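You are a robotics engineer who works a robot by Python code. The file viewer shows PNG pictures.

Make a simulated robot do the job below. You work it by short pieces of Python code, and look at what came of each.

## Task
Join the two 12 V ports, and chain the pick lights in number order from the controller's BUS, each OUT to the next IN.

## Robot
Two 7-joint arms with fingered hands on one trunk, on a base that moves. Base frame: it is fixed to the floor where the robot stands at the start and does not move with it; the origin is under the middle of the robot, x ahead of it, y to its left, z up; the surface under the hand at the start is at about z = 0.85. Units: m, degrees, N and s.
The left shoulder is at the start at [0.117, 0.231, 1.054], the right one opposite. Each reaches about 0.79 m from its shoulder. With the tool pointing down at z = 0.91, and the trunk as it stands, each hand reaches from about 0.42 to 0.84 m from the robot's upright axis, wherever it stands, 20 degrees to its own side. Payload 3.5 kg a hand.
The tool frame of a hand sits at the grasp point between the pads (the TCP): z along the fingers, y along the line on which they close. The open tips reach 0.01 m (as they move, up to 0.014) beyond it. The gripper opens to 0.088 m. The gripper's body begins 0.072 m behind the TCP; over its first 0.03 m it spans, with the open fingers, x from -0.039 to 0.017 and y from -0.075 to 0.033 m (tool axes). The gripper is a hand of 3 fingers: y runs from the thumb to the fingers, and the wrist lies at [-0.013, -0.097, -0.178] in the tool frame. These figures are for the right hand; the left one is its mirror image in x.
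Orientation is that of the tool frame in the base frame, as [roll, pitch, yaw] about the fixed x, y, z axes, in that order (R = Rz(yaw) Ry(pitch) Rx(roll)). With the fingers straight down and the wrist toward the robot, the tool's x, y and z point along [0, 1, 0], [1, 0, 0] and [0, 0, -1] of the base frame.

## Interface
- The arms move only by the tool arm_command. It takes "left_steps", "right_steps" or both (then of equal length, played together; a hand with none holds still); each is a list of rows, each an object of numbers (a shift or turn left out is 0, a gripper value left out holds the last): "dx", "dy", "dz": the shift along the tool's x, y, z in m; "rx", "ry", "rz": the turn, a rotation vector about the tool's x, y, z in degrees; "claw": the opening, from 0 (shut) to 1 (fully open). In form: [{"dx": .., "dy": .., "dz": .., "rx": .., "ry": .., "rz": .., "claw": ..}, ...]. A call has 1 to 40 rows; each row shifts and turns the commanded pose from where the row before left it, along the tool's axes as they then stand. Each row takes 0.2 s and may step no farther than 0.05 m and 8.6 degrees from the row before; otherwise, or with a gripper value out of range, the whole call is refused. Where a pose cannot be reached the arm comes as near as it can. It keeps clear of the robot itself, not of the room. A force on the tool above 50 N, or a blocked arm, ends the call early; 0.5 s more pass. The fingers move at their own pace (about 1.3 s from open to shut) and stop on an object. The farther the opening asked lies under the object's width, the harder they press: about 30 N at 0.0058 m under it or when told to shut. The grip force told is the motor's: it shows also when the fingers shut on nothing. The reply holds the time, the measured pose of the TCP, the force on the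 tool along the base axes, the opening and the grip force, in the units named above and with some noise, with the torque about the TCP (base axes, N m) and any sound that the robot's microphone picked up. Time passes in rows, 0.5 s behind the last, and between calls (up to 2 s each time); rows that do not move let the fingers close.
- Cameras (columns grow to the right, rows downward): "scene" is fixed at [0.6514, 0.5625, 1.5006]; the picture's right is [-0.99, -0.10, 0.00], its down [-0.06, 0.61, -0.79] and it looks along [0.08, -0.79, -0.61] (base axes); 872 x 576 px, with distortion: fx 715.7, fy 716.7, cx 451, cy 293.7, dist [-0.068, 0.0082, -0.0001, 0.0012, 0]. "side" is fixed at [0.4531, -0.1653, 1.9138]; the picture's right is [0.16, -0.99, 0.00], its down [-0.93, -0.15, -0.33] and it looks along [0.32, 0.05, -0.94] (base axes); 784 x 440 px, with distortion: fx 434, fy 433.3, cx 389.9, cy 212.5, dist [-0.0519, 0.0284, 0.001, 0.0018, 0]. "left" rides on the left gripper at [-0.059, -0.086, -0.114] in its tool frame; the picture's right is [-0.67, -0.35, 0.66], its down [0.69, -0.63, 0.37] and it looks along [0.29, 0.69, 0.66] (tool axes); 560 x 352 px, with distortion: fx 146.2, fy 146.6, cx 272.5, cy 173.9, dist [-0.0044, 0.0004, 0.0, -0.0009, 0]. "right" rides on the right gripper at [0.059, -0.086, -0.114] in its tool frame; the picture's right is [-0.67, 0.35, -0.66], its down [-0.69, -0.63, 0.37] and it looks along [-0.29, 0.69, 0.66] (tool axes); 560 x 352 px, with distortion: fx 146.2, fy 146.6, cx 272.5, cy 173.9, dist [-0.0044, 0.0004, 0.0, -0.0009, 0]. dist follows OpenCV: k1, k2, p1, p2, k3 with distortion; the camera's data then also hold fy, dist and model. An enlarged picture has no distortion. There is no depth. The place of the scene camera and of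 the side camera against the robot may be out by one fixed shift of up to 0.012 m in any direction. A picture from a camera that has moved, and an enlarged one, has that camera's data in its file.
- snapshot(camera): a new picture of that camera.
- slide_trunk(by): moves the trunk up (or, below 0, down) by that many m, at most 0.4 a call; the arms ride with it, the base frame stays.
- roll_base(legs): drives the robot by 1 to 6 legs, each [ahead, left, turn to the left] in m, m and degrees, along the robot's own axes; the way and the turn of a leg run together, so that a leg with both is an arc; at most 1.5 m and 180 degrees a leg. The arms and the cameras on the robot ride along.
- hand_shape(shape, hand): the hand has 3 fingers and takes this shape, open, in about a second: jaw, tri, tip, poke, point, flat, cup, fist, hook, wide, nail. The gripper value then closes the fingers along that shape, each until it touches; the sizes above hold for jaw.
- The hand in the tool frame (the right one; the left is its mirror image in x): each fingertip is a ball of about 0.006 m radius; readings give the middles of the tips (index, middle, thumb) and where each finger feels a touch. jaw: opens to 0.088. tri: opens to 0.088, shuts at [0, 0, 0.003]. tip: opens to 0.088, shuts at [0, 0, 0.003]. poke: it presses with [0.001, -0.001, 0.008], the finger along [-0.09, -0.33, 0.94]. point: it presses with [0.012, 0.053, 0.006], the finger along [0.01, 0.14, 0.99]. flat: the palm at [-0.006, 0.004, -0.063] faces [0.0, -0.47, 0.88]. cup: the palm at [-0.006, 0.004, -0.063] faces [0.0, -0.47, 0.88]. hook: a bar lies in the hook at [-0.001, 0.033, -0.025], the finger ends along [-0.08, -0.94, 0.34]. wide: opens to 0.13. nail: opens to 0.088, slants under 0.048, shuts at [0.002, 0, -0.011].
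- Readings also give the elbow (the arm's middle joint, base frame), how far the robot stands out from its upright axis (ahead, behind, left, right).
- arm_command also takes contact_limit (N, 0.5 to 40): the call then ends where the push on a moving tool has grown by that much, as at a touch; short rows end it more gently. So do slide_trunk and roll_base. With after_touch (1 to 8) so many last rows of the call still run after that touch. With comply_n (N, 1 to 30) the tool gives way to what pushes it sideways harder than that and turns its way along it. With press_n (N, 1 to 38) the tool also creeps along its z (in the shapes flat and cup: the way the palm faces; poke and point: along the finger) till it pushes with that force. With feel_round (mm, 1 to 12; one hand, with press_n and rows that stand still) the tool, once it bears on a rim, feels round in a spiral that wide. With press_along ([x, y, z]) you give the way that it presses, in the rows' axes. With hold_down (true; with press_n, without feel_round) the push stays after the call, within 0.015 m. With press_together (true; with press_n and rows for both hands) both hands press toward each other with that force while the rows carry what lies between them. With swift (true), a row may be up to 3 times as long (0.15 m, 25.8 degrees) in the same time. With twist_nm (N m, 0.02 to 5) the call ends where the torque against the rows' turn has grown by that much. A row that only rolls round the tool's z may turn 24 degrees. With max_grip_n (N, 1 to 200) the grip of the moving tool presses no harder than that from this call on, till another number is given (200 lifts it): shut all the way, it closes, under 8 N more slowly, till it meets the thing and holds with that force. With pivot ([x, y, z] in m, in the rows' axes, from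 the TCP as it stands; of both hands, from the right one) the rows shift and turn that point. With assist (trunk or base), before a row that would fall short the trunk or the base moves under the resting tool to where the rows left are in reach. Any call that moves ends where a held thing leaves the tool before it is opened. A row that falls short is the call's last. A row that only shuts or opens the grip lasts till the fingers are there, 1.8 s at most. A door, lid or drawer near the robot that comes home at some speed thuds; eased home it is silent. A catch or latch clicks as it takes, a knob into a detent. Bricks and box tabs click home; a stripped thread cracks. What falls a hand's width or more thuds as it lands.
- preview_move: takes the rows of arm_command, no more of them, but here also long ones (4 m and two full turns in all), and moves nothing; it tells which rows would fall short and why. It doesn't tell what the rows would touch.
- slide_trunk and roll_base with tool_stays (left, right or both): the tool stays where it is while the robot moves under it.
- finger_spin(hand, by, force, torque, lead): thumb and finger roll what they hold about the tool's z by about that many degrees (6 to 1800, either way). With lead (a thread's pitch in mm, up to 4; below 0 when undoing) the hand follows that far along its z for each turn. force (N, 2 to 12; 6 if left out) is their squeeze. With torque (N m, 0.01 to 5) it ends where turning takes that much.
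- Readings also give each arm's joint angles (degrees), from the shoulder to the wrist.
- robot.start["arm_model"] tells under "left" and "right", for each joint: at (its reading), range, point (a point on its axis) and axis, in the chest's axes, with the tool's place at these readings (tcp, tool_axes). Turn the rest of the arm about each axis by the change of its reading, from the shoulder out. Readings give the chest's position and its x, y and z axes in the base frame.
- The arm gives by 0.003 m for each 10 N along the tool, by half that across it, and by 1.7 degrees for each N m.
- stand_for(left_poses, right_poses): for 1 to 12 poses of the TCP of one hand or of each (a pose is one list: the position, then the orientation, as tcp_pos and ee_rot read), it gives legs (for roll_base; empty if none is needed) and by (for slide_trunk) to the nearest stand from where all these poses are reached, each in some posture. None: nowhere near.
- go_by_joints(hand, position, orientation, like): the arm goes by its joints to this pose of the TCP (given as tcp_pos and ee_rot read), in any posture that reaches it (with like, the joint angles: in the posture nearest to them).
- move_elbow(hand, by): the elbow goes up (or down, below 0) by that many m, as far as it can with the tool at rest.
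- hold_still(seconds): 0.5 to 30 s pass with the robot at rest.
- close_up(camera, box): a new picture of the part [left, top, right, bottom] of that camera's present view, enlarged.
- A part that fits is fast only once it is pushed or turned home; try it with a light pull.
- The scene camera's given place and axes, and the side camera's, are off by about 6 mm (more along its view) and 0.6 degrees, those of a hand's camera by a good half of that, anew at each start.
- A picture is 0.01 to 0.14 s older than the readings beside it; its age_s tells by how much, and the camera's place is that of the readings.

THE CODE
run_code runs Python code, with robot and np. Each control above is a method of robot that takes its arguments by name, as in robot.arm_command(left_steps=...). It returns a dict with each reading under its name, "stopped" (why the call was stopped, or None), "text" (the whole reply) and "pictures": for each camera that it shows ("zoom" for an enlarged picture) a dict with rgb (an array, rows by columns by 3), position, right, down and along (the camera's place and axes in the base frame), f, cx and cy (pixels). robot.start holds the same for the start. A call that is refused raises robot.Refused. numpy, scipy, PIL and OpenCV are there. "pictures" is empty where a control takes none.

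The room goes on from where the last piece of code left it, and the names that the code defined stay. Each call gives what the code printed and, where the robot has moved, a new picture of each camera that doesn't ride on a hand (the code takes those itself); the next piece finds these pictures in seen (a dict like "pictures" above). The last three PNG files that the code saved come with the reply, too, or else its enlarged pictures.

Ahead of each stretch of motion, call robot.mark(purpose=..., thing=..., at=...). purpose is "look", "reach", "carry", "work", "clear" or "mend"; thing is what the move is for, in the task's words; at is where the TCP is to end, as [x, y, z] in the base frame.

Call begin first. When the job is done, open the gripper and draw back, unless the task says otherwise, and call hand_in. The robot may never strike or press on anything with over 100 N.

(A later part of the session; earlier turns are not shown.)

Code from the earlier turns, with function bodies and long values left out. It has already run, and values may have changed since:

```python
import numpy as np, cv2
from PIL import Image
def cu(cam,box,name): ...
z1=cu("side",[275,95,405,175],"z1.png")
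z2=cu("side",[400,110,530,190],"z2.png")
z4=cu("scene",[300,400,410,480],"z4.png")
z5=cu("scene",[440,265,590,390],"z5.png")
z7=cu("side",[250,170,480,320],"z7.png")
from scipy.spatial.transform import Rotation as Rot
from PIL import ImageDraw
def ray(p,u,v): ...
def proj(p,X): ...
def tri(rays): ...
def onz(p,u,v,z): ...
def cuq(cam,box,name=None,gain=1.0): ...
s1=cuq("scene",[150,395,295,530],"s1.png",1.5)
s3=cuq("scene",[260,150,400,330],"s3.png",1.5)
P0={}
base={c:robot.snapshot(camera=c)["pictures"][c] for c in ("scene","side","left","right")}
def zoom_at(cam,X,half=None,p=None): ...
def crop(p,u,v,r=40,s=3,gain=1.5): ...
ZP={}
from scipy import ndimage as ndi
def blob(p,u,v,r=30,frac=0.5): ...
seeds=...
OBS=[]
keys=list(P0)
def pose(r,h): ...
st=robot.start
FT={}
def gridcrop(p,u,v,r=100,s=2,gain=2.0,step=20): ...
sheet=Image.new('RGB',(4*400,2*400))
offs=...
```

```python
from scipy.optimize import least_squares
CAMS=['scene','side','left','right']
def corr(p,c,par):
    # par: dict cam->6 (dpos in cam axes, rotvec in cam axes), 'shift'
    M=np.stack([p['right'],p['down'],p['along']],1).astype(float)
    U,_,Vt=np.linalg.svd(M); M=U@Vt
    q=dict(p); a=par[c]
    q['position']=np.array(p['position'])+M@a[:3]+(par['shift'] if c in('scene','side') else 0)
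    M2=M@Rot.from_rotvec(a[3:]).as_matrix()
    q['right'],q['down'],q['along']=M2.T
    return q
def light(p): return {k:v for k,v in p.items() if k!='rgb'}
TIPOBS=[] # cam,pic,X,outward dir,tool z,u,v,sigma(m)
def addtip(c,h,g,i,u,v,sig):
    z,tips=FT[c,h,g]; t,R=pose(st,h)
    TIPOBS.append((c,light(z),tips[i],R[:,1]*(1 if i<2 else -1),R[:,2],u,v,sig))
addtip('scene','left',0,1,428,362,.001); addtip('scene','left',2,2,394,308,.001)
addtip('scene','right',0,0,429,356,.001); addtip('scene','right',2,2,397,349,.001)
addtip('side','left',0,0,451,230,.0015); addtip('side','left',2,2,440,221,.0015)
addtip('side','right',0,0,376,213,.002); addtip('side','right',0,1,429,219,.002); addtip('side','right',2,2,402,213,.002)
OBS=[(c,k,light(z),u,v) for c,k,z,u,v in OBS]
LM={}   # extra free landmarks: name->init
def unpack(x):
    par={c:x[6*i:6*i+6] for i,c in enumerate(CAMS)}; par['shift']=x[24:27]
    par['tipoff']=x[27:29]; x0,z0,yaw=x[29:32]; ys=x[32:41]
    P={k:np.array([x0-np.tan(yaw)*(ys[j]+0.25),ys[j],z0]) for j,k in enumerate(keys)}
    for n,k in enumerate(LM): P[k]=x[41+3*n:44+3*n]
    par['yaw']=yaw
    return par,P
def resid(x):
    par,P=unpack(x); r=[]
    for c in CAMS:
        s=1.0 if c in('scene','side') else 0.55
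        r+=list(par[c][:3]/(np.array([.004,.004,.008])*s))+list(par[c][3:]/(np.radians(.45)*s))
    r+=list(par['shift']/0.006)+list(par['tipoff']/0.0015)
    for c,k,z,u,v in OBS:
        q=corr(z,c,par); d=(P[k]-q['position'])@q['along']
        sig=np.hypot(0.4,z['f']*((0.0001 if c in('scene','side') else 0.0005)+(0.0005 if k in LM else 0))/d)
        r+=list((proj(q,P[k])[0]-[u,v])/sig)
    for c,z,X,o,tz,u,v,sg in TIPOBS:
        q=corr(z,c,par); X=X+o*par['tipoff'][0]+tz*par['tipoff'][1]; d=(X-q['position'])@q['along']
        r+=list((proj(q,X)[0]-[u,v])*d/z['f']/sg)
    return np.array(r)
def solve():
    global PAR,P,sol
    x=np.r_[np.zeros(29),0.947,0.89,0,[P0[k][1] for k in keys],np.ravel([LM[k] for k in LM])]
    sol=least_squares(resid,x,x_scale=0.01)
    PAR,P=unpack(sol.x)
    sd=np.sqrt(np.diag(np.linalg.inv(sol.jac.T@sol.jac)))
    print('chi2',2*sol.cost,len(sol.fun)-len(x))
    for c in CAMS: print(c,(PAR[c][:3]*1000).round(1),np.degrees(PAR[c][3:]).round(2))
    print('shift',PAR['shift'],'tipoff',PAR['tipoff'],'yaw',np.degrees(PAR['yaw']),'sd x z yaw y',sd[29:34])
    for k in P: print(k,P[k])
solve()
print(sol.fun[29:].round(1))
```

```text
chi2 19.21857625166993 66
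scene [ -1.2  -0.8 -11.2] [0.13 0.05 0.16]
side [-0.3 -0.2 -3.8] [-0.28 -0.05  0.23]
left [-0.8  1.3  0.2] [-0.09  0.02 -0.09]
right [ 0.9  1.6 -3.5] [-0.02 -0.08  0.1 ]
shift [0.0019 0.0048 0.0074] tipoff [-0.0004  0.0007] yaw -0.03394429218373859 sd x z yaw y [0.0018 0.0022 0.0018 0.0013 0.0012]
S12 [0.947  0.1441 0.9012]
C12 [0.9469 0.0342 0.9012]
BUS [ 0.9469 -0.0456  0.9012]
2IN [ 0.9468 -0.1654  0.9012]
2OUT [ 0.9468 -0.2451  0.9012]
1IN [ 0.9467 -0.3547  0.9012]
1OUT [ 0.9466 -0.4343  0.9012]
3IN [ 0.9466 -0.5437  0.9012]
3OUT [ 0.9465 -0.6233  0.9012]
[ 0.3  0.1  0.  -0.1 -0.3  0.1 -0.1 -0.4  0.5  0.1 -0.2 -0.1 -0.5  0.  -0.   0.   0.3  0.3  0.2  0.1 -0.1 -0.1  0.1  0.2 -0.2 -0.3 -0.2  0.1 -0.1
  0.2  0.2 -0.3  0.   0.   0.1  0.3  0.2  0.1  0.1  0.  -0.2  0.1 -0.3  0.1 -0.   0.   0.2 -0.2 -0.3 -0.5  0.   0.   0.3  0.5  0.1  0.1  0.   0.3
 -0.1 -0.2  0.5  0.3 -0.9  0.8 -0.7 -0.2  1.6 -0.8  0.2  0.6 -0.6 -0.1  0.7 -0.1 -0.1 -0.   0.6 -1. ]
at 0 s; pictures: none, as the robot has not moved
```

```python
def C(p,c): return corr(p,c,PAR)
for nm,l in {'blk1':[(z7,535,361),(z5,516,330)],'blk2':[(z7,451,378),(z5,594,488)],'g1':[(z7,676,258),(z5,194,92)],'g2':[(z7,665,338),(z5,405,107)],'r1':[(z7,309,72),(z4,298,398)],'r2':[(z7,361,123),(z4,608,157)]}.items():
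    X,e=tri([ray(C(l[0][0],'side'),*l[0][1:]),ray(C(l[1][0],'scene'),*l[1][1:])]); print(nm,X,np.round(e,4))
a=zoom_at('scene',[0.607,-0.16,0.86]); b=zoom_at('side',[0.607,-0.16,0.86]); c_=zoom_at('side',[0.82,0.015,0.86])
def save(p,name,gain=1.6,s=1):
    im=Image.fromarray(np.clip(p['rgb']*gain,0,255).astype(np.uint8))
    if s!=1: im=im.resize((int(im.width*s),int(im.height*s)),Image.BICUBIC)
    im.save(name)
save(a,'a.png',2);save(b,'b.png',1.8,2);save(c_,'c.png',1.8,2)
```

```text
blk1 [ 0.6171 -0.1891  0.8595] [0.0015 0.0015]
blk2 [ 0.5933 -0.1224  0.8588] [0.0005 0.0005]
g1 [ 0.7233 -0.2957  0.8623] [0.0005 0.0005]
g2 [ 0.6537 -0.2938  0.8626] [0.0006 0.0006]
r1 [0.8419 0.0478 0.8613] [0.0003 0.0003]
r2 [ 0.8009 -0.0076  0.8628] [0. 0.]
at 0 s; pictures: a.png, b.png, c.png
```

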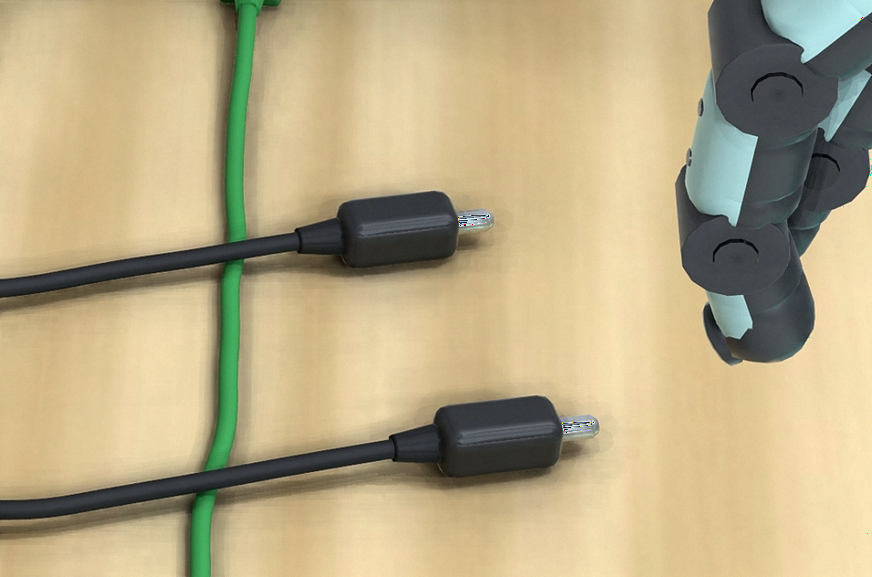

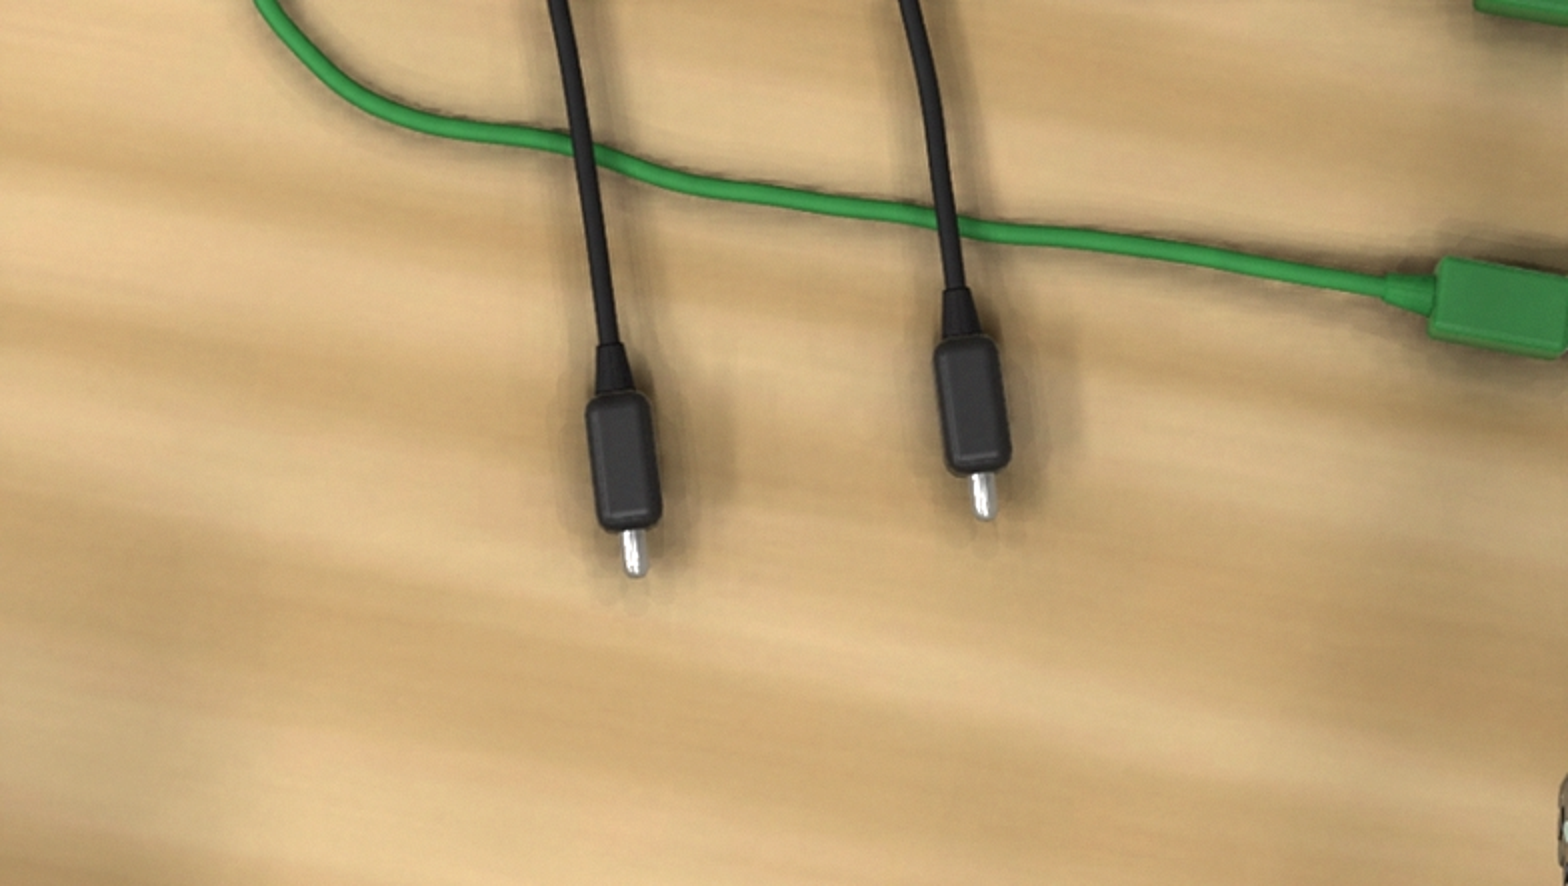

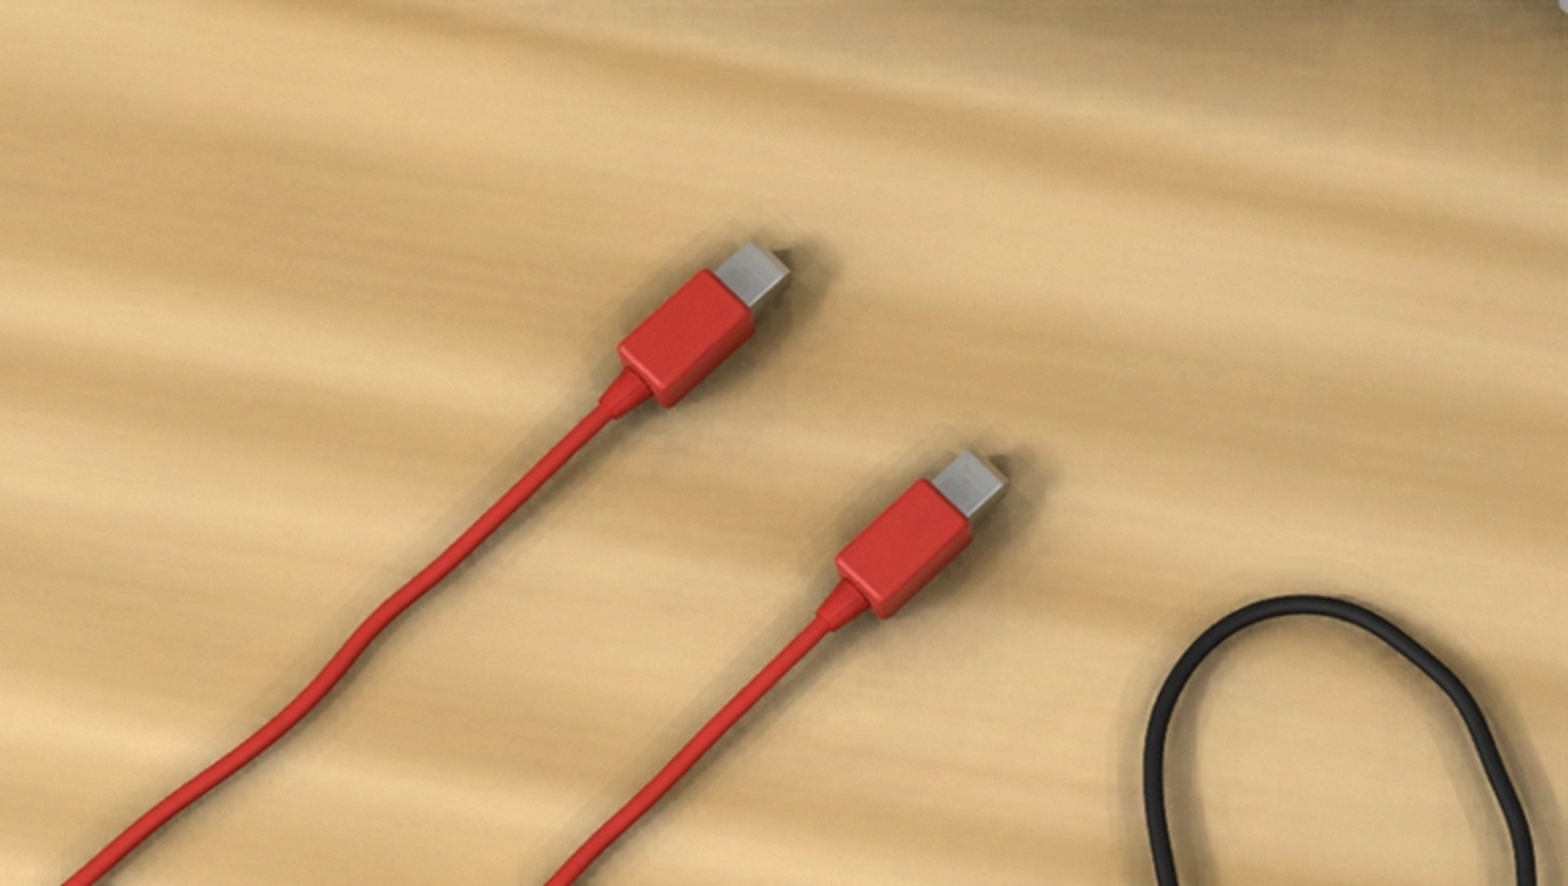

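```python
A=C(a,'scene');B=C(b,'side');Cc=C(c_,'side');Z4=C(z4,'scene')
def T2(p1,uv1,p2,uv2,s2=2):
    X,e=tri([ray(p1,*uv1),ray(p2,(uv2[0]+.5)/s2-.5,(uv2[1]+.5)/s2-.5)]); return X,np.round(e,4)
pts={}
for nm,u1,u2 in [('b2tip',(599,426),(637,577)),('b2root',(393,448),(610,346)),('b1tip',(494,218),(986,521)),('b1root',(299,240),(957,290))]:
    pts[nm],e=T2(A,u1,B,u2); print(nm,pts[nm],e)
for k in('b1','b2'):
    d=pts[k+'tip']-pts[k+'root']; print(k,np.linalg.norm(d),np.degrees(np.arctan2(d[1],d[0])))
zc=0.858
def S(p,u,v,z,s=2): return onz(p,(u+.5)/s-.5,(v+.5)/s-.5,z)
print('black body w',np.linalg.norm(S(B,591,462,zc)-S(B,657,456,zc)),'len',np.linalg.norm(S(B,617,391,zc)-S(B,630,530,zc)),'pin',np.linalg.norm(S(B,632,530,zc)-S(B,637,577,zc)),'pin d',np.linalg.norm(S(B,622,553,zc)-S(B,647,551,zc)))
# red plug r1 corners
for nm,u1,u2 in [('tipTL',(170,351),(750,241)),('tipTR',(226,312),(788,271)),('bodyFL',(212,383),(707,269)),('bodyFR',(276,334),(752,311)),('bodyRL',(318,470),(619,349)),('bodyRR',(385,417),(663,391))]:
    pts[nm],e=T2(Z4,u1,Cc,u2); print(nm,pts[nm],e)
print('tip w',np.linalg.norm(pts['tipTL']-pts['tipTR']),'body w',np.linalg.norm(pts['bodyFL']-pts['bodyFR']),np.linalg.norm(pts['bodyRL']-pts['bodyRR']),'len',np.linalg.norm(pts['bodyFL']-pts['bodyRL']))
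# height of body
for z in (0.848,0.85,0.852,0.854): print(z,onz(Z4,326,517,z))
SD=C(base['side'],'side');SC=C(base['scene'],'scene')
for nm,uv in {'FL':(226,320),'FR':(636,388),'BR':(632,165)}.items(): print(nm,onz(SD,*uv,0.85))
print('base front',onz(SD,340,408,0.3),onz(SD,340,408,0.2),onz(SD,386,422,0.05),onz(SD,293,407,0.05))
print('box top', T2(C(s1,'scene'),(239,389),C(z1,'side'),(79,192),1),T2(C(s1,'scene'),(400,63),C(z1,'side'),(287,222),1), T2(C(s1,'scene'),(489,353),C(z1,'side'),(324,334),1))
print('dome',T2(C(s3,'scene'),(237,293),C(z2,'side'),(271,163),1))
```

```text
b2tip [ 0.5717 -0.1283  0.8568] [0.001 0.001]
b2root [ 0.6167 -0.1154  0.858 ] [0.0006 0.0006]
b1tip [ 0.594  -0.1961  0.8574] [0.0007 0.0007]
b1root [ 0.6392 -0.1837  0.8575] [0.0007 0.0007]
b1 0.046938452633665945 -164.66514350343024
b2 0.046874174167033746 -164.119804376936
black body w 0.013420696564421901 len 0.028015244046116623 pin 0.009377506781496245 pin d 0.005050332760021665
tipTL [0.866  0.0389 0.86  ] [0.0001 0.0001]
tipTR [0.8596 0.0293 0.8595] [0.0008 0.0008]
bodyFL [0.8569 0.0466 0.8622] [0.0002 0.0002]
bodyFR [0.849  0.0349 0.8615] [0.0002 0.0002]
bodyRL [0.8356 0.0621 0.8617] [0. 0.]
bodyRR [0.8272 0.0505 0.8618] [0.0001 0.0001]
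tip w 0.011555141040599999 body w 0.014110642397617109 0.014271206969728322 len 0.026350365783036463
0.848 [0.8359 0.0606 0.848 ]
0.85 [0.8354 0.0621 0.85  ]
0.852 [0.8348 0.0637 0.852 ]
0.854 [0.8343 0.0652 0.854 ]
FL [0.4804 0.2516 0.85  ]
FR [ 0.4814 -0.7332  0.85  ]
BR [ 1.0601 -0.7345  0.85  ]
base front [ 0.27  -0.011  0.3  ] [ 0.2587 -0.0018  0.2   ] [ 0.2208 -0.1774  0.05  ] [0.2141 0.1985 0.05  ]
box top (array([0.9495, 0.1921, 0.9753]), array([0.0002, 0.0002])) (array([0.9488, 0.0953, 0.9766]), array([0.0003, 0.0003])) (array([0.949 , 0.0944, 0.8632]), array([0.0002, 0.0002]))
dome (array([ 0.9807, -0.2053,  0.9845]), array([0.0009, 0.0009]))
at 0 s; pictures: none, as the robot has not moved
```

```python
p1=cuq('right',[0,90,260,352]); save(p1,'a.png',2.0,2)
p2=cuq('left',[330,150,560,352]); save(p2,'b.png',2.0,2)
p3=cuq('side',[220,320,540,440]); save(p3,'c.png',2.0,1.5)
```

```text
at 0 s; pictures: a.png, b.png, c.png
```

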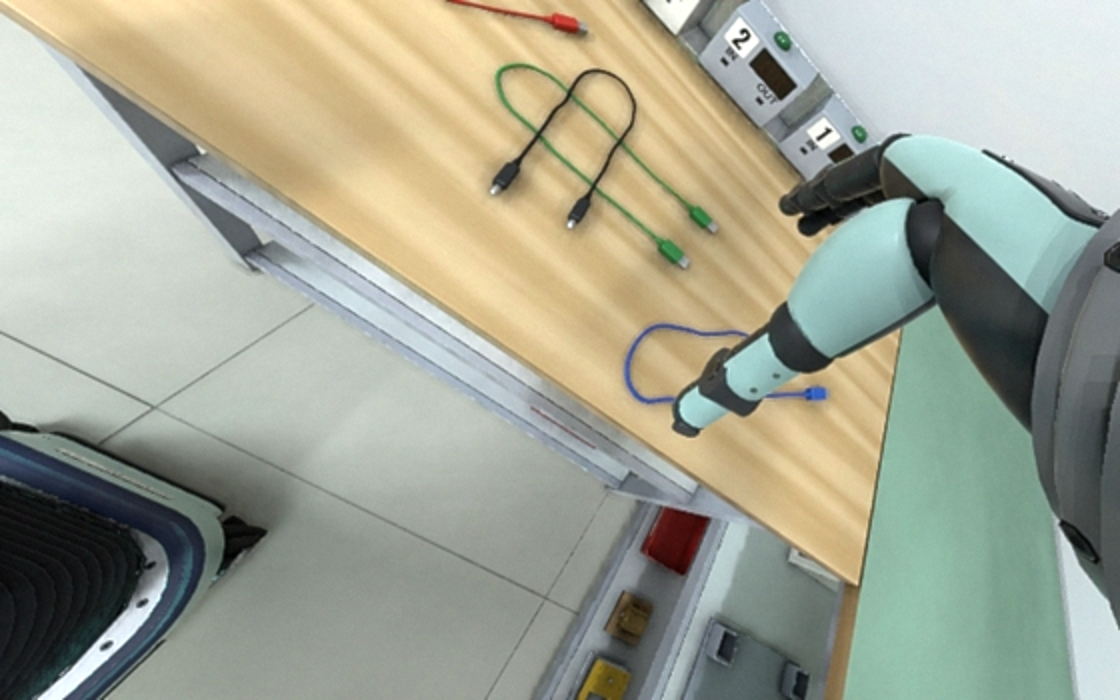

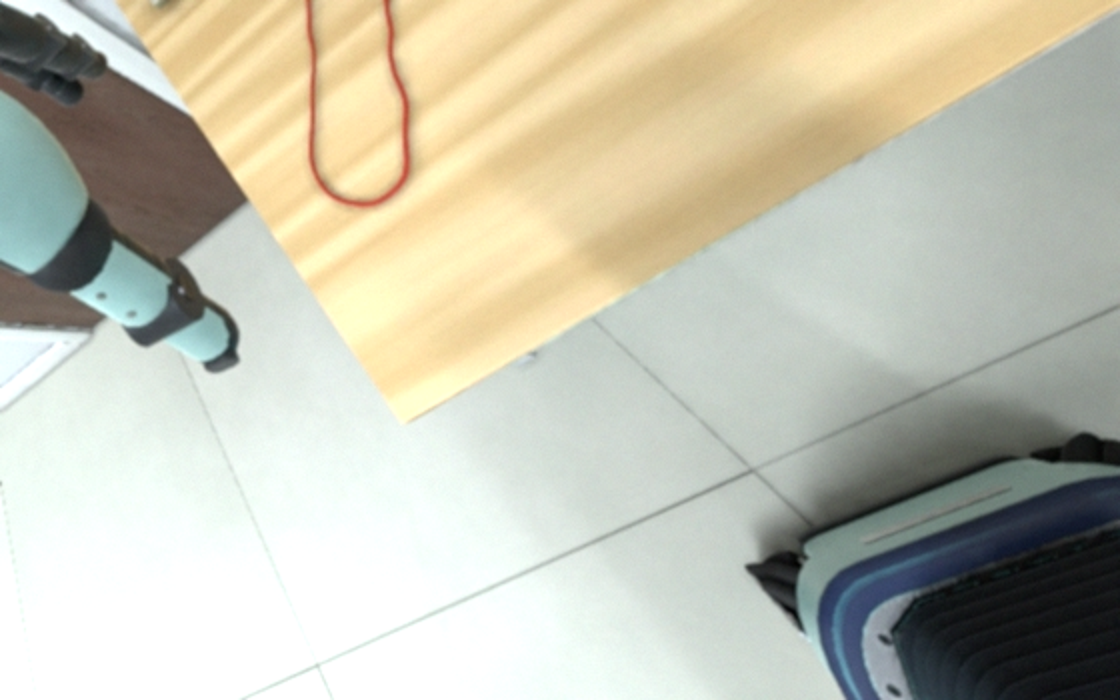

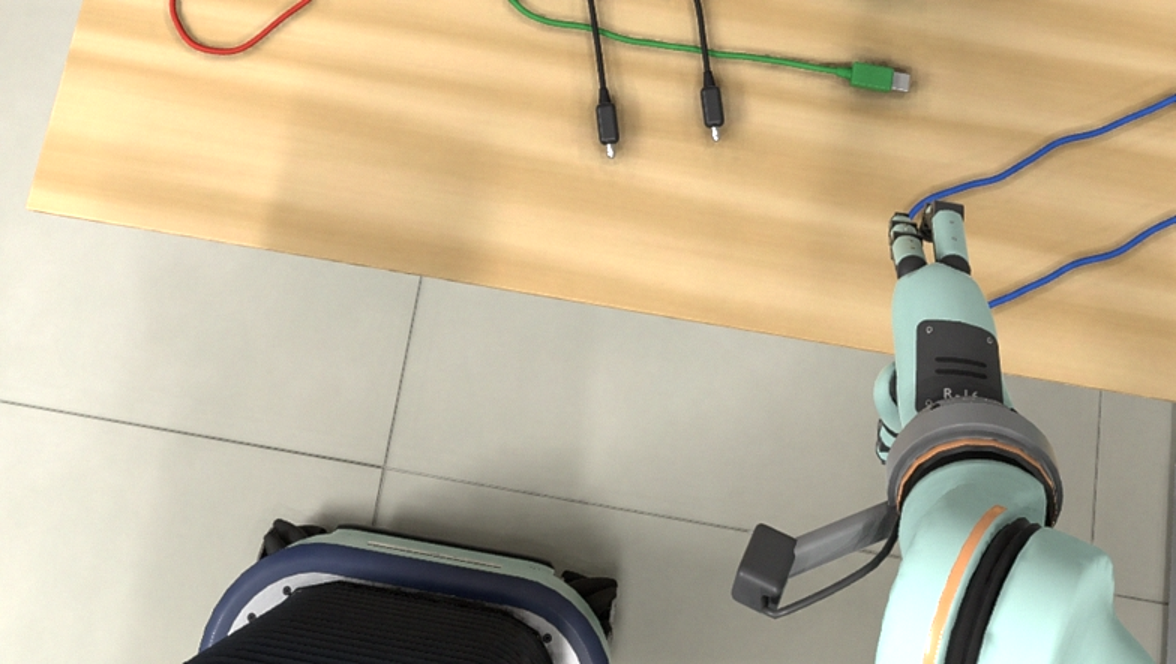

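```python
AM=robot.start['arm_model']
CH0=(np.array(st['chest position']),np.array(st['chest axes']).T)
def rodr(a,t):
    K=np.array([[0,-a[2],a[1]],[a[2],0,-a[0]],[-a[1],a[0],0]]); return np.eye(3)+np.sin(t)*K+(1-np.cos(t))*K@K
def fk(h,q,ch=CH0,full=False):
    m=AM[h]; R=np.eye(3); t=np.zeros(3); pts=[];axs=[]
    for i in range(7):
        a=np.array(m['axis'][i]); a=a/np.linalg.norm(a); p=np.array(m['point'][i])
        pts.append(ch[1]@(R@p+t)+ch[0]); axs.append(ch[1]@R@a)
        Ri=rodr(a,np.radians(q[i]-m['at'][i]))
        t=R@(p-Ri@p)+t; R=R@Ri
    X=ch[1]@(R@np.array(m['tcp'])+t)+ch[0]; RR=ch[1]@R@np.array(m['tool_axes']).T
    return (X,RR,np.array(pts),np.array(axs)) if full else (X,RR)
def ik(h,X,R,q0,ch=CH0,it=60,w=0.0):
    rg=np.array(AM[h]['range']); q=np.array(q0,float)
    for _ in range(it):
        x,r,pts,axs=fk(h,q,ch,True)
        e=np.r_[X-x,0.3*Rot.from_matrix(R@r.T).as_rotvec()]
        if np.linalg.norm(e)<2e-4 and (w==0 or _>8): break
        J=np.vstack([np.cross(axs,x-pts).T,0.3*axs.T])
        free=np.ones(7)
        for k in range(3):
            Jf=J*free
            Ji=Jf.T@np.linalg.inv(Jf@Jf.T+1e-4*np.eye(6))
            dq=Ji@e
            if w:
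                mid=rg.mean(1);hf=(rg[:,1]-rg[:,0])/2
                g=-((q-mid)/hf)**5*w*free
                dq+=(np.eye(7)-Ji@Jf)@g
            dq=np.degrees(dq); dq*=min(1,15/max(1e-9,np.abs(dq).max()))
            bad=((q+dq<rg[:,0])|(q+dq>rg[:,1]))&(free>0)
            if not bad.any(): break
            free[bad]=0
        q=np.clip(q+dq,rg[:,0],rg[:,1])
    x,r=fk(h,q,ch)
    return q,np.linalg.norm(X-x),np.degrees(Rot.from_matrix(R@r.T).magnitude())
def gR(h,psi,th,flip=False):
    p=np.radians(psi);t=np.radians(th)
    f=np.array([np.cos(p),np.sin(p),0]);l=np.array([-np.sin(p),np.cos(p),0]);ez=np.array([0,0,1.])
    z=np.sin(t)*f-np.cos(t)*ez; y=l*(1 if (h=='right')!=flip else -1)
    return np.stack([np.cross(y,z),y,z],1)
def eul(R): return Rot.from_matrix(R).as_euler('xyz',degrees=True)
for h in('left','right'): print(fk(h,st[h+'_joint angles'])[0],st[h+'_tcp_pos'])
rng=np.random.default_rng(0)
def sols(h,X,R,ch,n=25):
    rg=np.array(AM[h]['range']); out=[]
    for i in range(n):
        q0=AM[h]['at'] if i==0 else rg[:,0]+(rg[:,1]-rg[:,0])*rng.uniform(.1,.9,7)
        q,e,a=ik(h,np.array(X),R,q0,ch,w=0.1)
        if e<1e-3 and a<0.5 and not any(np.abs(q-o).max()<35 for o in out): out.append(q)
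    return out
def chat(bx,by,yaw=0,dz=0):
    Rz=Rot.from_euler('z',yaw,degrees=True).as_matrix()
    return (Rz@CH0[0]+[bx,by,dz],Rz@CH0[1])
import time;t0=time.time()
for h,X,psi,b in [('right',[.93,-.165,.901],0,(.21,0)),('right',[.93,-.354,.901],0,(.21,0)),('right',[.93,-.544,.901],0,(.21,0)),('right',[.93,.034,.901],0,(.21,0)),('left',[.93,.144,.901],0,(.21,0)),('left',[.93,.034,.901],0,(.21,0)),('left',[.597,-.121,.857],-164,(.21,0)),('right',[.597,-.121,.857],-164,(.21,0)),('right',[.72,-.295,.857],-90,(.21,0))]:
    ch=chat(*b); print(h,X,psi)
    for q in sols(h,X,gR(h,psi,20),ch,12): print('   ',q.round(0),'elbow',fk(h,q,ch,True)[2][3].round(2))
print(time.time()-t0)
```

```text
[0.5384 0.1863 1.186 ] [0.5422, 0.1853, 1.1819]
[ 0.4778 -0.2853  1.1594] [0.4813, -0.2848, 1.1567]
right [0.93, -0.165, 0.901] 0
    [ 126.   42. -142.   51. -149.  -61.  -94.] elbow [ 0.61 -0.29  1.15]
    [ 126.   43. -140.   51.   -4.   61.   55.] elbow [ 0.61 -0.3   1.15]
    [104.   1.  82.  52. 108. 128.  20.] elbow [ 0.62 -0.16  1.02]
    [ 122.    6.  127.   51.  -35. -105.  -95.] elbow [ 0.62 -0.15  1.1 ]
    [  90.   44.  -43.   51. -109.   88.   78.] elbow [ 0.61 -0.34  1.01]
    [ 86.  38. -26.  51. 112. -97. -46.] elbow [ 0.61 -0.32  0.99]
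right [0.93, -0.354, 0.901] 0
right [0.93, -0.544, 0.901] 0
right [0.93, 0.034, 0.901] 0
    [ 126.   16. -144.   34. -146.  -57.  -77.] elbow [ 0.62 -0.16  1.12]
    [124.  -6. 135.  34.  82.  82.  52.] elbow [ 0.6  -0.09  1.09]
    [106.  21. -64.  34. 125. -71. -48.] elbow [ 0.63 -0.2   1.05]
    [ 97.   6.   1.  33.  70. -94. -45.] elbow [ 0.62 -0.16  1.  ]
    [113. -10.  91.  34. 114.  96.  53.] elbow [ 0.6  -0.09  1.04]
    [100.  -4.  38.  34. 157. 100.  66.] elbow [ 0.61 -0.12  1.01]
left [0.93, 0.144, 0.901] 0
    [ 87.  38. -31.  51. 113. -93. -46.] elbow [0.62 0.32 1.  ]
    [101.  48. -72.  52. 141. -72. -58.] elbow [0.61 0.34 1.06]
    [  86.   34.  -23.   51. -133.   98.   76.] elbow [0.62 0.31 0.98]
    [ 95.  45. -58.  52. -94.  79.  83.] elbow [0.61 0.34 1.04]
    [ 113.   48. -102.   52.  -47.   62.   75.] elbow [0.61 0.33 1.11]
    [ 124.   43. -132.   52. -162.  -58.  -88.] elbow [0.61 0.3  1.14]
    [  84.   22.    4.   51.   89. -114.  -42.] elbow [0.62 0.26 0.96]
left [0.93, 0.034, 0.901] 0
    [ 93.  26. -35.  46. 105. -86. -42.] elbow [0.63 0.25 1.  ]
    [  93.   25.  -34.   46. -127.   87.   88.] elbow [0.63 0.25 1.  ]
    [  91.    3.   23.   46.   61. -112.  -45.] elbow [0.61 0.17 0.97]
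    [126.  -4. 136.  46.  81.  90.  37.] elbow [0.6 0.1 1.1]
    [113. -10.  95.  47. 107. 107.  38.] elbow [0.6  0.09 1.04]
left [0.597, -0.121, 0.857] -164
    [ 117.   -3.  -84.   52. -164. -164. -105.] elbow [0.58 0.07 1.06]
    [ 131.   -4. -107.   52.  -87.  138.  -62.] elbow [0.56 0.05 1.11]
right [0.597, -0.121, 0.857] -164
    [ 114.   41.  -91.  116. -134.  148.  -76.] elbow [ 0.62 -0.29  1.11]
right [0.72, -0.295, 0.857] -90
    [ 103.   86.  -91.  131. -157.   92. -137.] elbow [ 0.48 -0.48  1.11]
    [ 143.   76. -141.  130. -147.   70. -113.] elbow [ 0.49 -0.43  1.21]
    [  58.  -22.   36.  130.    5. -126.   -6.] elbow [ 0.49 -0.1   0.82]
    [146. -21. 145. 130. -36. -52. -90.] elbow [ 0.51 -0.01  1.14]
    [  77.   83.  -60.  131.   82. -104.   96.] elbow [ 0.48 -0.49  1.06]
2.925248384475708
at 0 s; pictures: none, as the robot has not moved
```

```python
def track(h,q,way,ch,th=20,n=12,w=0.15,verbose=False):
    rg=np.array(AM[h]['range']); worst=999; out=[]
    for (X0,p0),(X1,p1) in zip(way[:-1],way[1:]):
        for s in np.linspace(0,1,n+1)[1:]:
            X=np.array(X0)*(1-s)+np.array(X1)*s; psi=p0*(1-s)+p1*s
            q,e,a=ik(h,X,gR(h,psi,th),q,ch,w=w,it=30)
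            m=np.minimum(q-rg[:,0],rg[:,1]-q).min(); worst=min(worst,m)
            if e>2e-3 or a>1: return False,(X,psi,q.round(0))
        out.append(q.round(0))
        if verbose: print('   ',X.round(3),psi,q.round(0),'elbow',fk(h,q,ch,True)[2][3].round(2))
    return True,(worst,out)
for th in (20,):
  for b in [(.22,.1),(.22,.15),(.22,.2),(.22,.3),(.1,.2),(0,.2)]:
    ch=chat(*b)
    q,e,a=ik('right',np.array([min(.93,.71+b[0]),.144,.901]),gR('right',0,th),[86,38,-26,51,112,-97,-46],ch,w=.1)
    print(b,th,q.round(0),round(e,4))
    print(track('right',q,[([min(.93,.71+b[0]),.144,.901],0),([.75,-.1,.97],-60),([.62,-.19,.92],-164),([.619,-.189,.857],-164)],ch,th,verbose=True))
```

```text
(0.22, 0.1) 20 [ 98.  16. -34.  39.  98. -83. -39.] 0.0
    [ 0.75 -0.1   0.97] -60.0 [ 92.  77. -52. 125.  98. -99.  65.] elbow [ 0.53 -0.36  1.09]
    [ 0.62 -0.19  0.92] -164.0 [ 153.   66. -137.  127.  143. -113.  170.] elbow [ 0.51 -0.28  1.25]
    [ 0.619 -0.189  0.857] -164.0 [ 144.   61. -139.  128.  132. -101.  172.] elbow [ 0.54 -0.26  1.23]
(True, (np.float64(0.025888703088838838), [array([ 92.,  77., -52., 125.,  98., -99.,  65.]), array([ 153.,   66., -137.,  127.,  143., -113.,  170.]), array([ 144.,   61., -139.,  128.,  132., -101.,  172.])]))
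(0.22, 0.15) 20 [ 93.  23. -33.  48. 100. -87. -38.] 0.0
    [ 0.75 -0.1   0.97] -60.0 [ 82.  85. -43. 125.  99. -93.  55.] elbow [ 0.49 -0.34  1.08]
    [ 0.62 -0.19  0.92] -164.0 [ 152.   78. -138.  128.  138. -120.  169.] elbow [ 0.48 -0.28  1.23]
    [ 0.619 -0.189  0.857] -164.0 [ 139.   75. -135.  129.  127. -112.  172.] elbow [ 0.52 -0.28  1.2 ]
(True, (np.float64(0.006915451388124438), [array([ 82.,  85., -43., 125.,  99., -93.,  55.]), array([ 152.,   78., -138.,  128.,  138., -120.,  169.]), array([ 139.,   75., -135.,  129.,  127., -112.,  172.])]))
(0.22, 0.2) 20 [ 89.  29. -31.  54. 104. -91. -38.] 0.0
    [ 0.75 -0.1   0.97] -60.0 [ 70.  92. -33. 123. 100. -86.  43.] elbow [ 0.45 -0.31  1.08]
    [ 0.62 -0.19  0.92] -164.0 [ 143.   92. -128.  127.  137. -135.  170.] elbow [ 0.45 -0.28  1.18]
    [ 0.619 -0.189  0.857] -164.0 [ 128.   89. -124.  128.  124. -125.  170.] elbow [ 0.47 -0.28  1.16]
(True, (np.float64(1.9585027402725643), [array([ 70.,  92., -33., 123., 100., -86.,  43.]), array([ 143.,   92., -128.,  127.,  137., -135.,  170.]), array([ 128.,   89., -124.,  128.,  124., -125.,  170.])]))
(0.22, 0.3) 20 [ 84.  38. -26.  56. 111. -97. -43.] 0.0
    [ 0.75 -0.1   0.97] -60.0 [ 33. 102.  -2. 112. 107. -72.  18.] elbow [ 0.39 -0.23  1.09]
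    [ 0.62 -0.19  0.92] -164.0 [   2.  131.    2.  116.  122. -106.  134.] elbow [ 0.39 -0.17  1.21]
    [ 0.619 -0.189  0.857] -164.0 [-16. 130.  11. 116. 113. -98. 139.] elbow [ 0.42 -0.17  1.19]
(True, (np.float64(15.7063491841499), [array([ 33., 102.,  -2., 112., 107., -72.,  18.]), array([   2.,  131.,    2.,  116.,  122., -106.,  134.]), array([-16., 130.,  11., 116., 113., -98., 139.])]))
(0.1, 0.2) 20 [ 89.  29. -31.  54. 104. -91. -38.] 0.0
    [ 0.75 -0.1   0.97] -60.0 [ 80.  70. -37.  94.  93. -92.  30.] elbow [ 0.42 -0.26  1.04]
    [ 0.62 -0.19  0.92] -164.0 [ 130.   75. -119.   98.  131. -126.  152.] elbow [ 0.41 -0.23  1.18]
    [ 0.619 -0.189  0.857] -164.0 [ 121.   73. -117.   99.  123. -119.  153.] elbow [ 0.42 -0.23  1.15]
(True, (np.float64(19.335869560875864), [array([ 80.,  70., -37.,  94.,  93., -92.,  30.]), array([ 130.,   75., -119.,   98.,  131., -126.,  152.]), array([ 121.,   73., -117.,   99.,  123., -119.,  153.])]))
(0, 0.2) 20 [ 89.  29. -31.  54. 104. -91. -38.] 0.0
    [ 0.75 -0.1   0.97] -60.0 [ 89.  50. -32.  60.  83. -90.   9.] elbow [ 0.39 -0.17  1.03]
    [ 0.62 -0.19  0.92] -164.0 [ 116.   60. -104.   65.  126. -129.  137.] elbow [ 0.37 -0.18  1.13]
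    [ 0.619 -0.189  0.857] -164.0 [ 110.   58. -105.   66.  121. -121.  137.] elbow [ 0.38 -0.18  1.1 ]
(True, (np.float64(34.99800668062255), [array([ 89.,  50., -32.,  60.,  83., -90.,   9.]), array([ 116.,   60., -104.,   65.,  126., -129.,  137.]), array([ 110.,   58., -105.,   66.,  121., -121.,  137.])]))
at 0 s; pictures: none, as the robot has not moved
```

```python
def track(h,q,way,ch,th=20,n=12,w=0.15,verbose=False,flip=False):
    rg=np.array(AM[h]['range']); worst=999
    for (X0,p0),(X1,p1) in zip(way[:-1],way[1:]):
        for s in np.linspace(0,1,n+1)[1:]:
            X=np.array(X0)*(1-s)+np.array(X1)*s; psi=p0*(1-s)+p1*s
            q,e,a=ik(h,X,gR(h,psi,th,flip),q,ch,w=w,it=30)
            m=np.minimum(q-rg[:,0],rg[:,1]-q).min(); worst=min(worst,m)
            if e>2e-3 or a>1: return False,(X,psi,q.round(0))
        if verbose: print('   ',X.round(3),psi,q.round(0),'elbow',fk(h,q,ch,True)[2][3].round(2))
    return True,round(worst)
for b in [(.22,-.1),(.22,-.2),(.22,-.25)]:
    ch=chat(*b); print(b)
    X0=[.5422+b[0],.1853+b[1],1.18]
    print(track('left',np.array(st['left_joint angles']),[(X0,-90),([.619,-.189,.857],-164),([.62,-.19,.92],-164),([.75,-.1,.97],-60),([.9,.144,.901],0),([.93,.144,.901],0),([.93,.034,.901],0)],ch,20,verbose=True,flip=True))
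for b in [(.22,-.2),(.24,-.22)]:
  ch=chat(*b); print(b)
  for th in (20,25,30):
    for h,k in [('left','BUS'),('left','2IN'),('right','2IN'),('right','2OUT'),('right','1IN'),('right','1OUT'),('right','3IN')]:
        q,e,a=ik(h,P[k]+[-.017,0,0],gR(h,0,th),[86,38,-26,51,112,-97,-46],ch,w=.1)
        print('  ',th,h,k,q.round(0),round(e,4))
```

```text
(0.22, -0.1)
    [ 0.619 -0.189  0.857] -164.0 [ 84.  34. -58. 109. 106. -74.  40.] elbow [0.62 0.2  0.96]
    [ 0.62 -0.19  0.92] -164.0 [ 91.  35. -53. 109. 114. -79.  44.] elbow [0.63 0.2  1.  ]
    [ 0.75 -0.1   0.97] -60.0 [ 128.   46.  -88.  113.  103. -101.  165.] elbow [0.6  0.2  1.18]
    [0.9   0.144 0.901] 0.0 [ 136.   39. -139.   76.  125.  -83.  172.] elbow [0.6  0.16 1.2 ]
    [0.93  0.144 0.901] 0.0 [ 125.   41. -120.   65.  117.  -97.  172.] elbow [0.62 0.18 1.15]
    [0.93  0.034 0.901] 0.0 [ 129.   21. -130.   51.  135.  -97.  172.] elbow [0.62 0.08 1.14]
(True, 0)
(0.22, -0.2)
    [ 0.619 -0.189  0.857] -164.0 [ 74.  51. -50. 120. 115. -76.  32.] elbow [0.58 0.19 0.96]
    [ 0.62 -0.19  0.92] -164.0 [ 83.  52. -47. 119. 124. -80.  37.] elbow [0.59 0.19 1.  ]
    [ 0.75 -0.1   0.97] -60.0 [ 117.   65.  -79.  124.  100. -104.  157.] elbow [0.57 0.2  1.15]
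    [0.9   0.144 0.901] 0.0 [ 116.   62. -105.   79.  104. -103.  172.] elbow [0.59 0.19 1.13]
    [0.93  0.144 0.901] 0.0 [ 110.   57.  -95.   68.  100. -105.  166.] elbow [0.6  0.17 1.11]
    [0.93  0.034 0.901] 0.0 [ 126.   39. -122.   64.  119.  -96.  172.] elbow [0.62 0.07 1.15]
(True, 0)
(0.22, -0.25)
    [ 0.619 -0.189  0.857] -164.0 [ 68.  58. -44. 122. 120. -78.  26.] elbow [0.55 0.18 0.96]
    [ 0.62 -0.19  0.92] -164.0 [ 77.  60. -42. 122. 130. -82.  31.] elbow [0.57 0.18 1.  ]
    [ 0.75 -0.1   0.97] -60.0 [ 108.   74.  -70.  128.   99. -104.  149.] elbow [0.55 0.19 1.12]
    [0.9   0.144 0.901] 0.0 [ 106.   68.  -91.   78.   97. -106.  166.] elbow [0.57 0.17 1.1 ]
    [0.93  0.144 0.901] 0.0 [ 103.   61.  -85.   67.   94. -106.  160.] elbow [0.59 0.15 1.08]
    [0.93  0.034 0.901] 0.0 [ 117.   49. -106.   67.  108. -103.  172.] elbow [0.62 0.08 1.13]
(True, 0)
(0.22, -0.2)
   20 left BUS [ 84.  38. -26.  56. 111. -97. -43.] 0.0
   20 left 2IN [ 90.  26. -32.  52. 102. -89. -38.] 0.0
   20 right 2IN [ 97.  17. -34.  42.  98. -84. -39.] 0.0
   20 right 2OUT [ 90.  27. -31.  53. 103. -90. -38.] 0.0
   20 right 1IN [ 84.  38. -26.  56. 111. -97. -43.] 0.0
   20 right 1OUT [  82.   44.  -22.   52.  116. -103.  -49.] 0.0
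   20 right 3IN [  87.   48.  -17.   31.  120. -112.  -64.] 0.0
   25 left BUS [ 80.  40. -25.  63. 107. -92. -44.] 0.0
   25 left 2IN [ 87.  28. -32.  59.  98. -85. -38.] 0.0
   25 right 2IN [ 93.  19. -35.  51.  93. -80. -37.] 0.0
   25 right 2OUT [ 87.  29. -31.  60.  99. -86. -38.] 0.0
   25 right 1IN [ 80.  40. -25.  63. 107. -92. -44.] 0.0
   25 right 1OUT [ 78.  46. -21.  59. 114. -98. -51.] 0.0
   25 right 3IN [  80.   51.  -15.   42.  120. -107.  -64.] 0.0
   30 left BUS [ 77.  41. -24.  69. 103. -87. -46.] 0.0
   30 left 2IN [ 85.  29. -32.  65.  93. -81. -38.] 0.0
   30 right 2IN [ 90.  21. -35.  58.  88. -77. -36.] 0.0
   30 right 2OUT [ 84.  30. -31.  66.  94. -82. -38.] 0.0
   30 right 1IN [ 77.  41. -24.  69. 103. -88. -46.] 0.0
   30 right 1OUT [ 74.  47. -19.  65. 110. -92. -53.] 0.0
   30 right 3IN [  75.   52.  -13.   51.  118. -101.  -66.] 0.0
(0.24, -0.22)
   20 left BUS [ 79.  43. -25.  65. 113. -98. -39.] 0.0
   20 left 2IN [ 86.  31. -32.  63. 104. -91. -32.] 0.0
   20 right 2IN [ 95.  17. -36.  50.  96. -84. -32.] 0.0
   20 right 2OUT [ 88.  28. -33.  61. 102. -89. -31.] 0.0
   20 right 1IN [ 81.  39. -27.  66. 110. -96. -36.] 0.0
   20 right 1OUT [  78.   46.  -23.   63.  117. -101.  -43.] 0.0
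   20 right 3IN [  78.   52.  -18.   50.  123. -110.  -54.] 0.0
   25 left BUS [ 76.  44. -24.  71. 110. -93. -41.] 0.0
   25 left 2IN [ 83.  33. -32.  69.  99. -87. -33.] 0.0
   25 right 2IN [ 92.  19. -37.  57.  92. -80. -31.] 0.0
   25 right 2OUT [ 85.  29. -33.  67.  97. -85. -32.] 0.0
   25 right 1IN [ 78.  41. -27.  71. 106. -91. -38.] 0.0
   25 right 1OUT [ 75.  47. -21.  69. 113. -96. -45.] 0.0
   25 right 3IN [  73.   53.  -16.   57.  121. -104.  -57.] 0.0
   30 left BUS [ 73.  45. -23.  76. 105. -88. -43.] 0.0
   30 left 2IN [ 81.  34. -31.  74.  95. -83. -34.] 0.0
   30 right 2IN [ 89.  21. -37.  63.  86. -77. -30.] 0.0
   30 right 2OUT [ 83.  31. -33.  72.  92. -81. -32.] 0.0
   30 right 1IN [ 75.  42. -26.  77. 102. -87. -40.] 0.0
   30 right 1OUT [ 71.  48. -20.  74. 109. -91. -47.] 0.0
   30 right 3IN [ 69.  54. -13.  63. 119. -99. -60.] 0.0
at 0 s; pictures: none, as the robot has not moved
```

```python
def selfmotion(h,X,R,q,ch,step=4,n=40):
    rg=np.array(AM[h]['range']); out=[q.copy()]
    for sg in(1,-1):
        qq=q.copy(); prev=None
        for i in range(n):
            x,r,pts,axs=fk(h,qq,ch,True); J=np.vstack([np.cross(axs,x-pts).T,0.3*axs.T])
            nv=np.linalg.svd(J)[2][-1]
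            if prev is None: nv=nv*sg*np.sign(nv[2])
            elif nv@prev<0: nv=-nv
            prev=nv; q2=qq+nv*step
            if (q2<rg[:,0]).any() or (q2>rg[:,1]).any(): break
            qq,e,a=ik(h,X,R,q2,ch)
            if e>1e-3: break
            out.append(qq.copy())
    return np.array(out)
def best(h,X,R,q0,ch):
    rg=np.array(AM[h]['range'])
    q,e,a=ik(h,np.array(X),R,q0,ch,w=.1)
    if e>1e-3 or a>.5: return 'fail',round(e,3)
    Q=selfmotion(h,np.array(X),R,q,ch); m=np.minimum(Q-rg[:,0],rg[:,1]-Q).min(1); i=m.argmax()
    return round(m[i]),Q[i].round(0),fk(h,Q[i],ch,True)[2][3].round(2)
for b in [(.23,-.22,0),(.23,-.28,0)]:
  ch=chat(*b)
  for th in (20,25):
    for roll in (0,20,-20):
      for k in('S12','C12'):
        R=Rot.from_euler('x',roll,degrees=True).as_matrix()@gR('left',0,th,True)
        print('L-B',b,th,roll,k,best('left',P[k]+[-.017,0,0],R,[110,57,-95,68,100,-105,160],ch))
for b in [(.2,.1,0),(.2,.2,0),(.2,.3,0)]:
  ch=chat(*b)
  for th in (20,):
    for X in([.619,-.189,.857],[.597,-.121,.857]):
        print('R-A',b,th,best('right',X,gR('right',-164,th),[128,89,-124,128,124,-125,165],ch))
    print('    S12',best('right',P['S12']+[-.017,0,0],gR('right',0,th),[86,38,-26,51,112,-97,-46],ch))
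```

```text
L-B (0.23, -0.22, 0) 20 0 S12 (27, array([  73.,   22.,    8.,   70.,   27., -137.,  134.]), array([0.62, 0.06, 0.91]))
L-B (0.23, -0.22, 0) 20 0 C12 (5, array([ 135.,   37., -142.,   69.,  127.,  -80.,  166.]), array([0.62, 0.03, 1.19]))
L-B (0.23, -0.22, 0) 20 20 S12 (2, array([ 130.,   41., -145.,   71.,  110.,  -87.,  170.]), array([0.62, 0.06, 1.17]))
L-B (0.23, -0.22, 0) 20 20 C12 ('fail', np.float64(0.008))
L-B (0.23, -0.22, 0) 20 -20 S12 (24, array([ 123.,   63., -121.,   68.,  121.,  -76.,  148.]), array([0.58, 0.17, 1.16]))
L-B (0.23, -0.22, 0) 20 -20 C12 (14, array([ 131.,   49., -131.,   71.,  129.,  -73.,  158.]), array([0.61, 0.1 , 1.18]))
L-B (0.23, -0.22, 0) 25 0 S12 (30, array([  70.,   22.,    8.,   76.,   25., -134.,  135.]), array([0.61, 0.07, 0.89]))
L-B (0.23, -0.22, 0) 25 0 C12 ('fail', np.float64(0.022))
L-B (0.23, -0.22, 0) 25 20 S12 ('fail', np.float64(0.03))
L-B (0.23, -0.22, 0) 25 20 C12 ('fail', np.float64(0.018))
L-B (0.23, -0.22, 0) 25 -20 S12 (25, array([  73.,   23.,   19.,   73.,   41., -139.,  139.]), array([0.61, 0.07, 0.91]))
L-B (0.23, -0.22, 0) 25 -20 C12 (9, array([ 135.,   49., -136.,   76.,  125.,  -66.,  163.]), array([0.6, 0.1, 1.2]))
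L-B (0.23, -0.28, 0) 20 0 S12 (36, array([  73.,   26.,   14.,   68.,   20., -128.,  123.]), array([0.61, 0.03, 0.91]))
L-B (0.23, -0.28, 0) 20 0 C12 (8, array([ 132.,   46., -137.,   71.,  118.,  -81.,  164.]), array([0.61, 0.03, 1.18]))
L-B (0.23, -0.28, 0) 20 20 S12 (42, array([  68.,   26.,    3.,   70.,    6., -122.,  121.]), array([0.6 , 0.03, 0.89]))
L-B (0.23, -0.28, 0) 20 20 C12 ('fail', np.float64(0.026))
L-B (0.23, -0.28, 0) 20 -20 S12 (33, array([ 117.,   68., -113.,   62.,  119.,  -78.,  139.]), array([0.58, 0.13, 1.14]))
L-B (0.23, -0.28, 0) 20 -20 C12 (19, array([ 128.,   57., -127.,   70.,  125.,  -74.,  153.]), array([0.59, 0.08, 1.17]))
L-B (0.23, -0.28, 0) 25 0 S12 (39, array([  69.,   26.,   14.,   73.,   20., -125.,  124.]), array([0.6 , 0.03, 0.9 ]))
L-B (0.23, -0.28, 0) 25 0 C12 (3, array([ 135.,   45., -144.,   76.,  115.,  -73.,  169.]), array([0.61, 0.02, 1.2 ]))
L-B (0.23, -0.28, 0) 25 20 S12 (47, array([  65.,   25.,    5.,   75.,    2., -117.,  120.]), array([0.59, 0.03, 0.88]))
L-B (0.23, -0.28, 0) 25 20 C12 ('fail', np.float64(0.036))
L-B (0.23, -0.28, 0) 25 -20 S12 (33, array([  74.,   28.,   24.,   67.,   36., -131.,  128.]), array([0.61, 0.04, 0.92]))
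L-B (0.23, -0.28, 0) 25 -20 C12 (19, array([  74.,   19.,   15.,   75.,   44., -145.,  148.]), array([ 0.62, -0.01,  0.9 ]))
R-A (0.2, 0.1, 0) 20 (5, array([ 145.,   58., -141.,  123.,  132.,  -98.,  167.]), array([ 0.53, -0.25,  1.23]))
R-A (0.2, 0.1, 0) 20 (4, array([ 151.,   42., -141.,  124.,  141.,  -87.,  168.]), array([ 0.54, -0.16,  1.26]))
    S12 (11, array([107.,   8., -24.,  13.,  93., -80., -56.]), array([ 0.61, -0.04,  1.06]))
R-A (0.2, 0.2, 0) 20 (9, array([ 138.,   82., -136.,  124.,  121., -114.,  163.]), array([ 0.47, -0.26,  1.18]))
R-A (0.2, 0.2, 0) 20 (3, array([ 145.,   67., -142.,  129.,  127., -102.,  169.]), array([ 0.51, -0.19,  1.23]))
    S12 (40, array([ 99.,  32., -55.,  42., 123., -78., -49.]), array([ 0.62, -0.07,  1.04]))
R-A (0.2, 0.3, 0) 20 (26, array([ 122.,  100., -120.,  117.,  110., -119.,  146.]), array([ 0.4 , -0.21,  1.14]))
R-A (0.2, 0.3, 0) 20 (10, array([ 136.,   93., -135.,  127.,  118., -120.,  162.]), array([ 0.43, -0.19,  1.16]))
    S12 (43, array([ 91.,  39., -39.,  45., 120., -90., -52.]), array([ 0.61, -0.02,  1.01]))
at 0 s; pictures: none, as the robot has not moved
```

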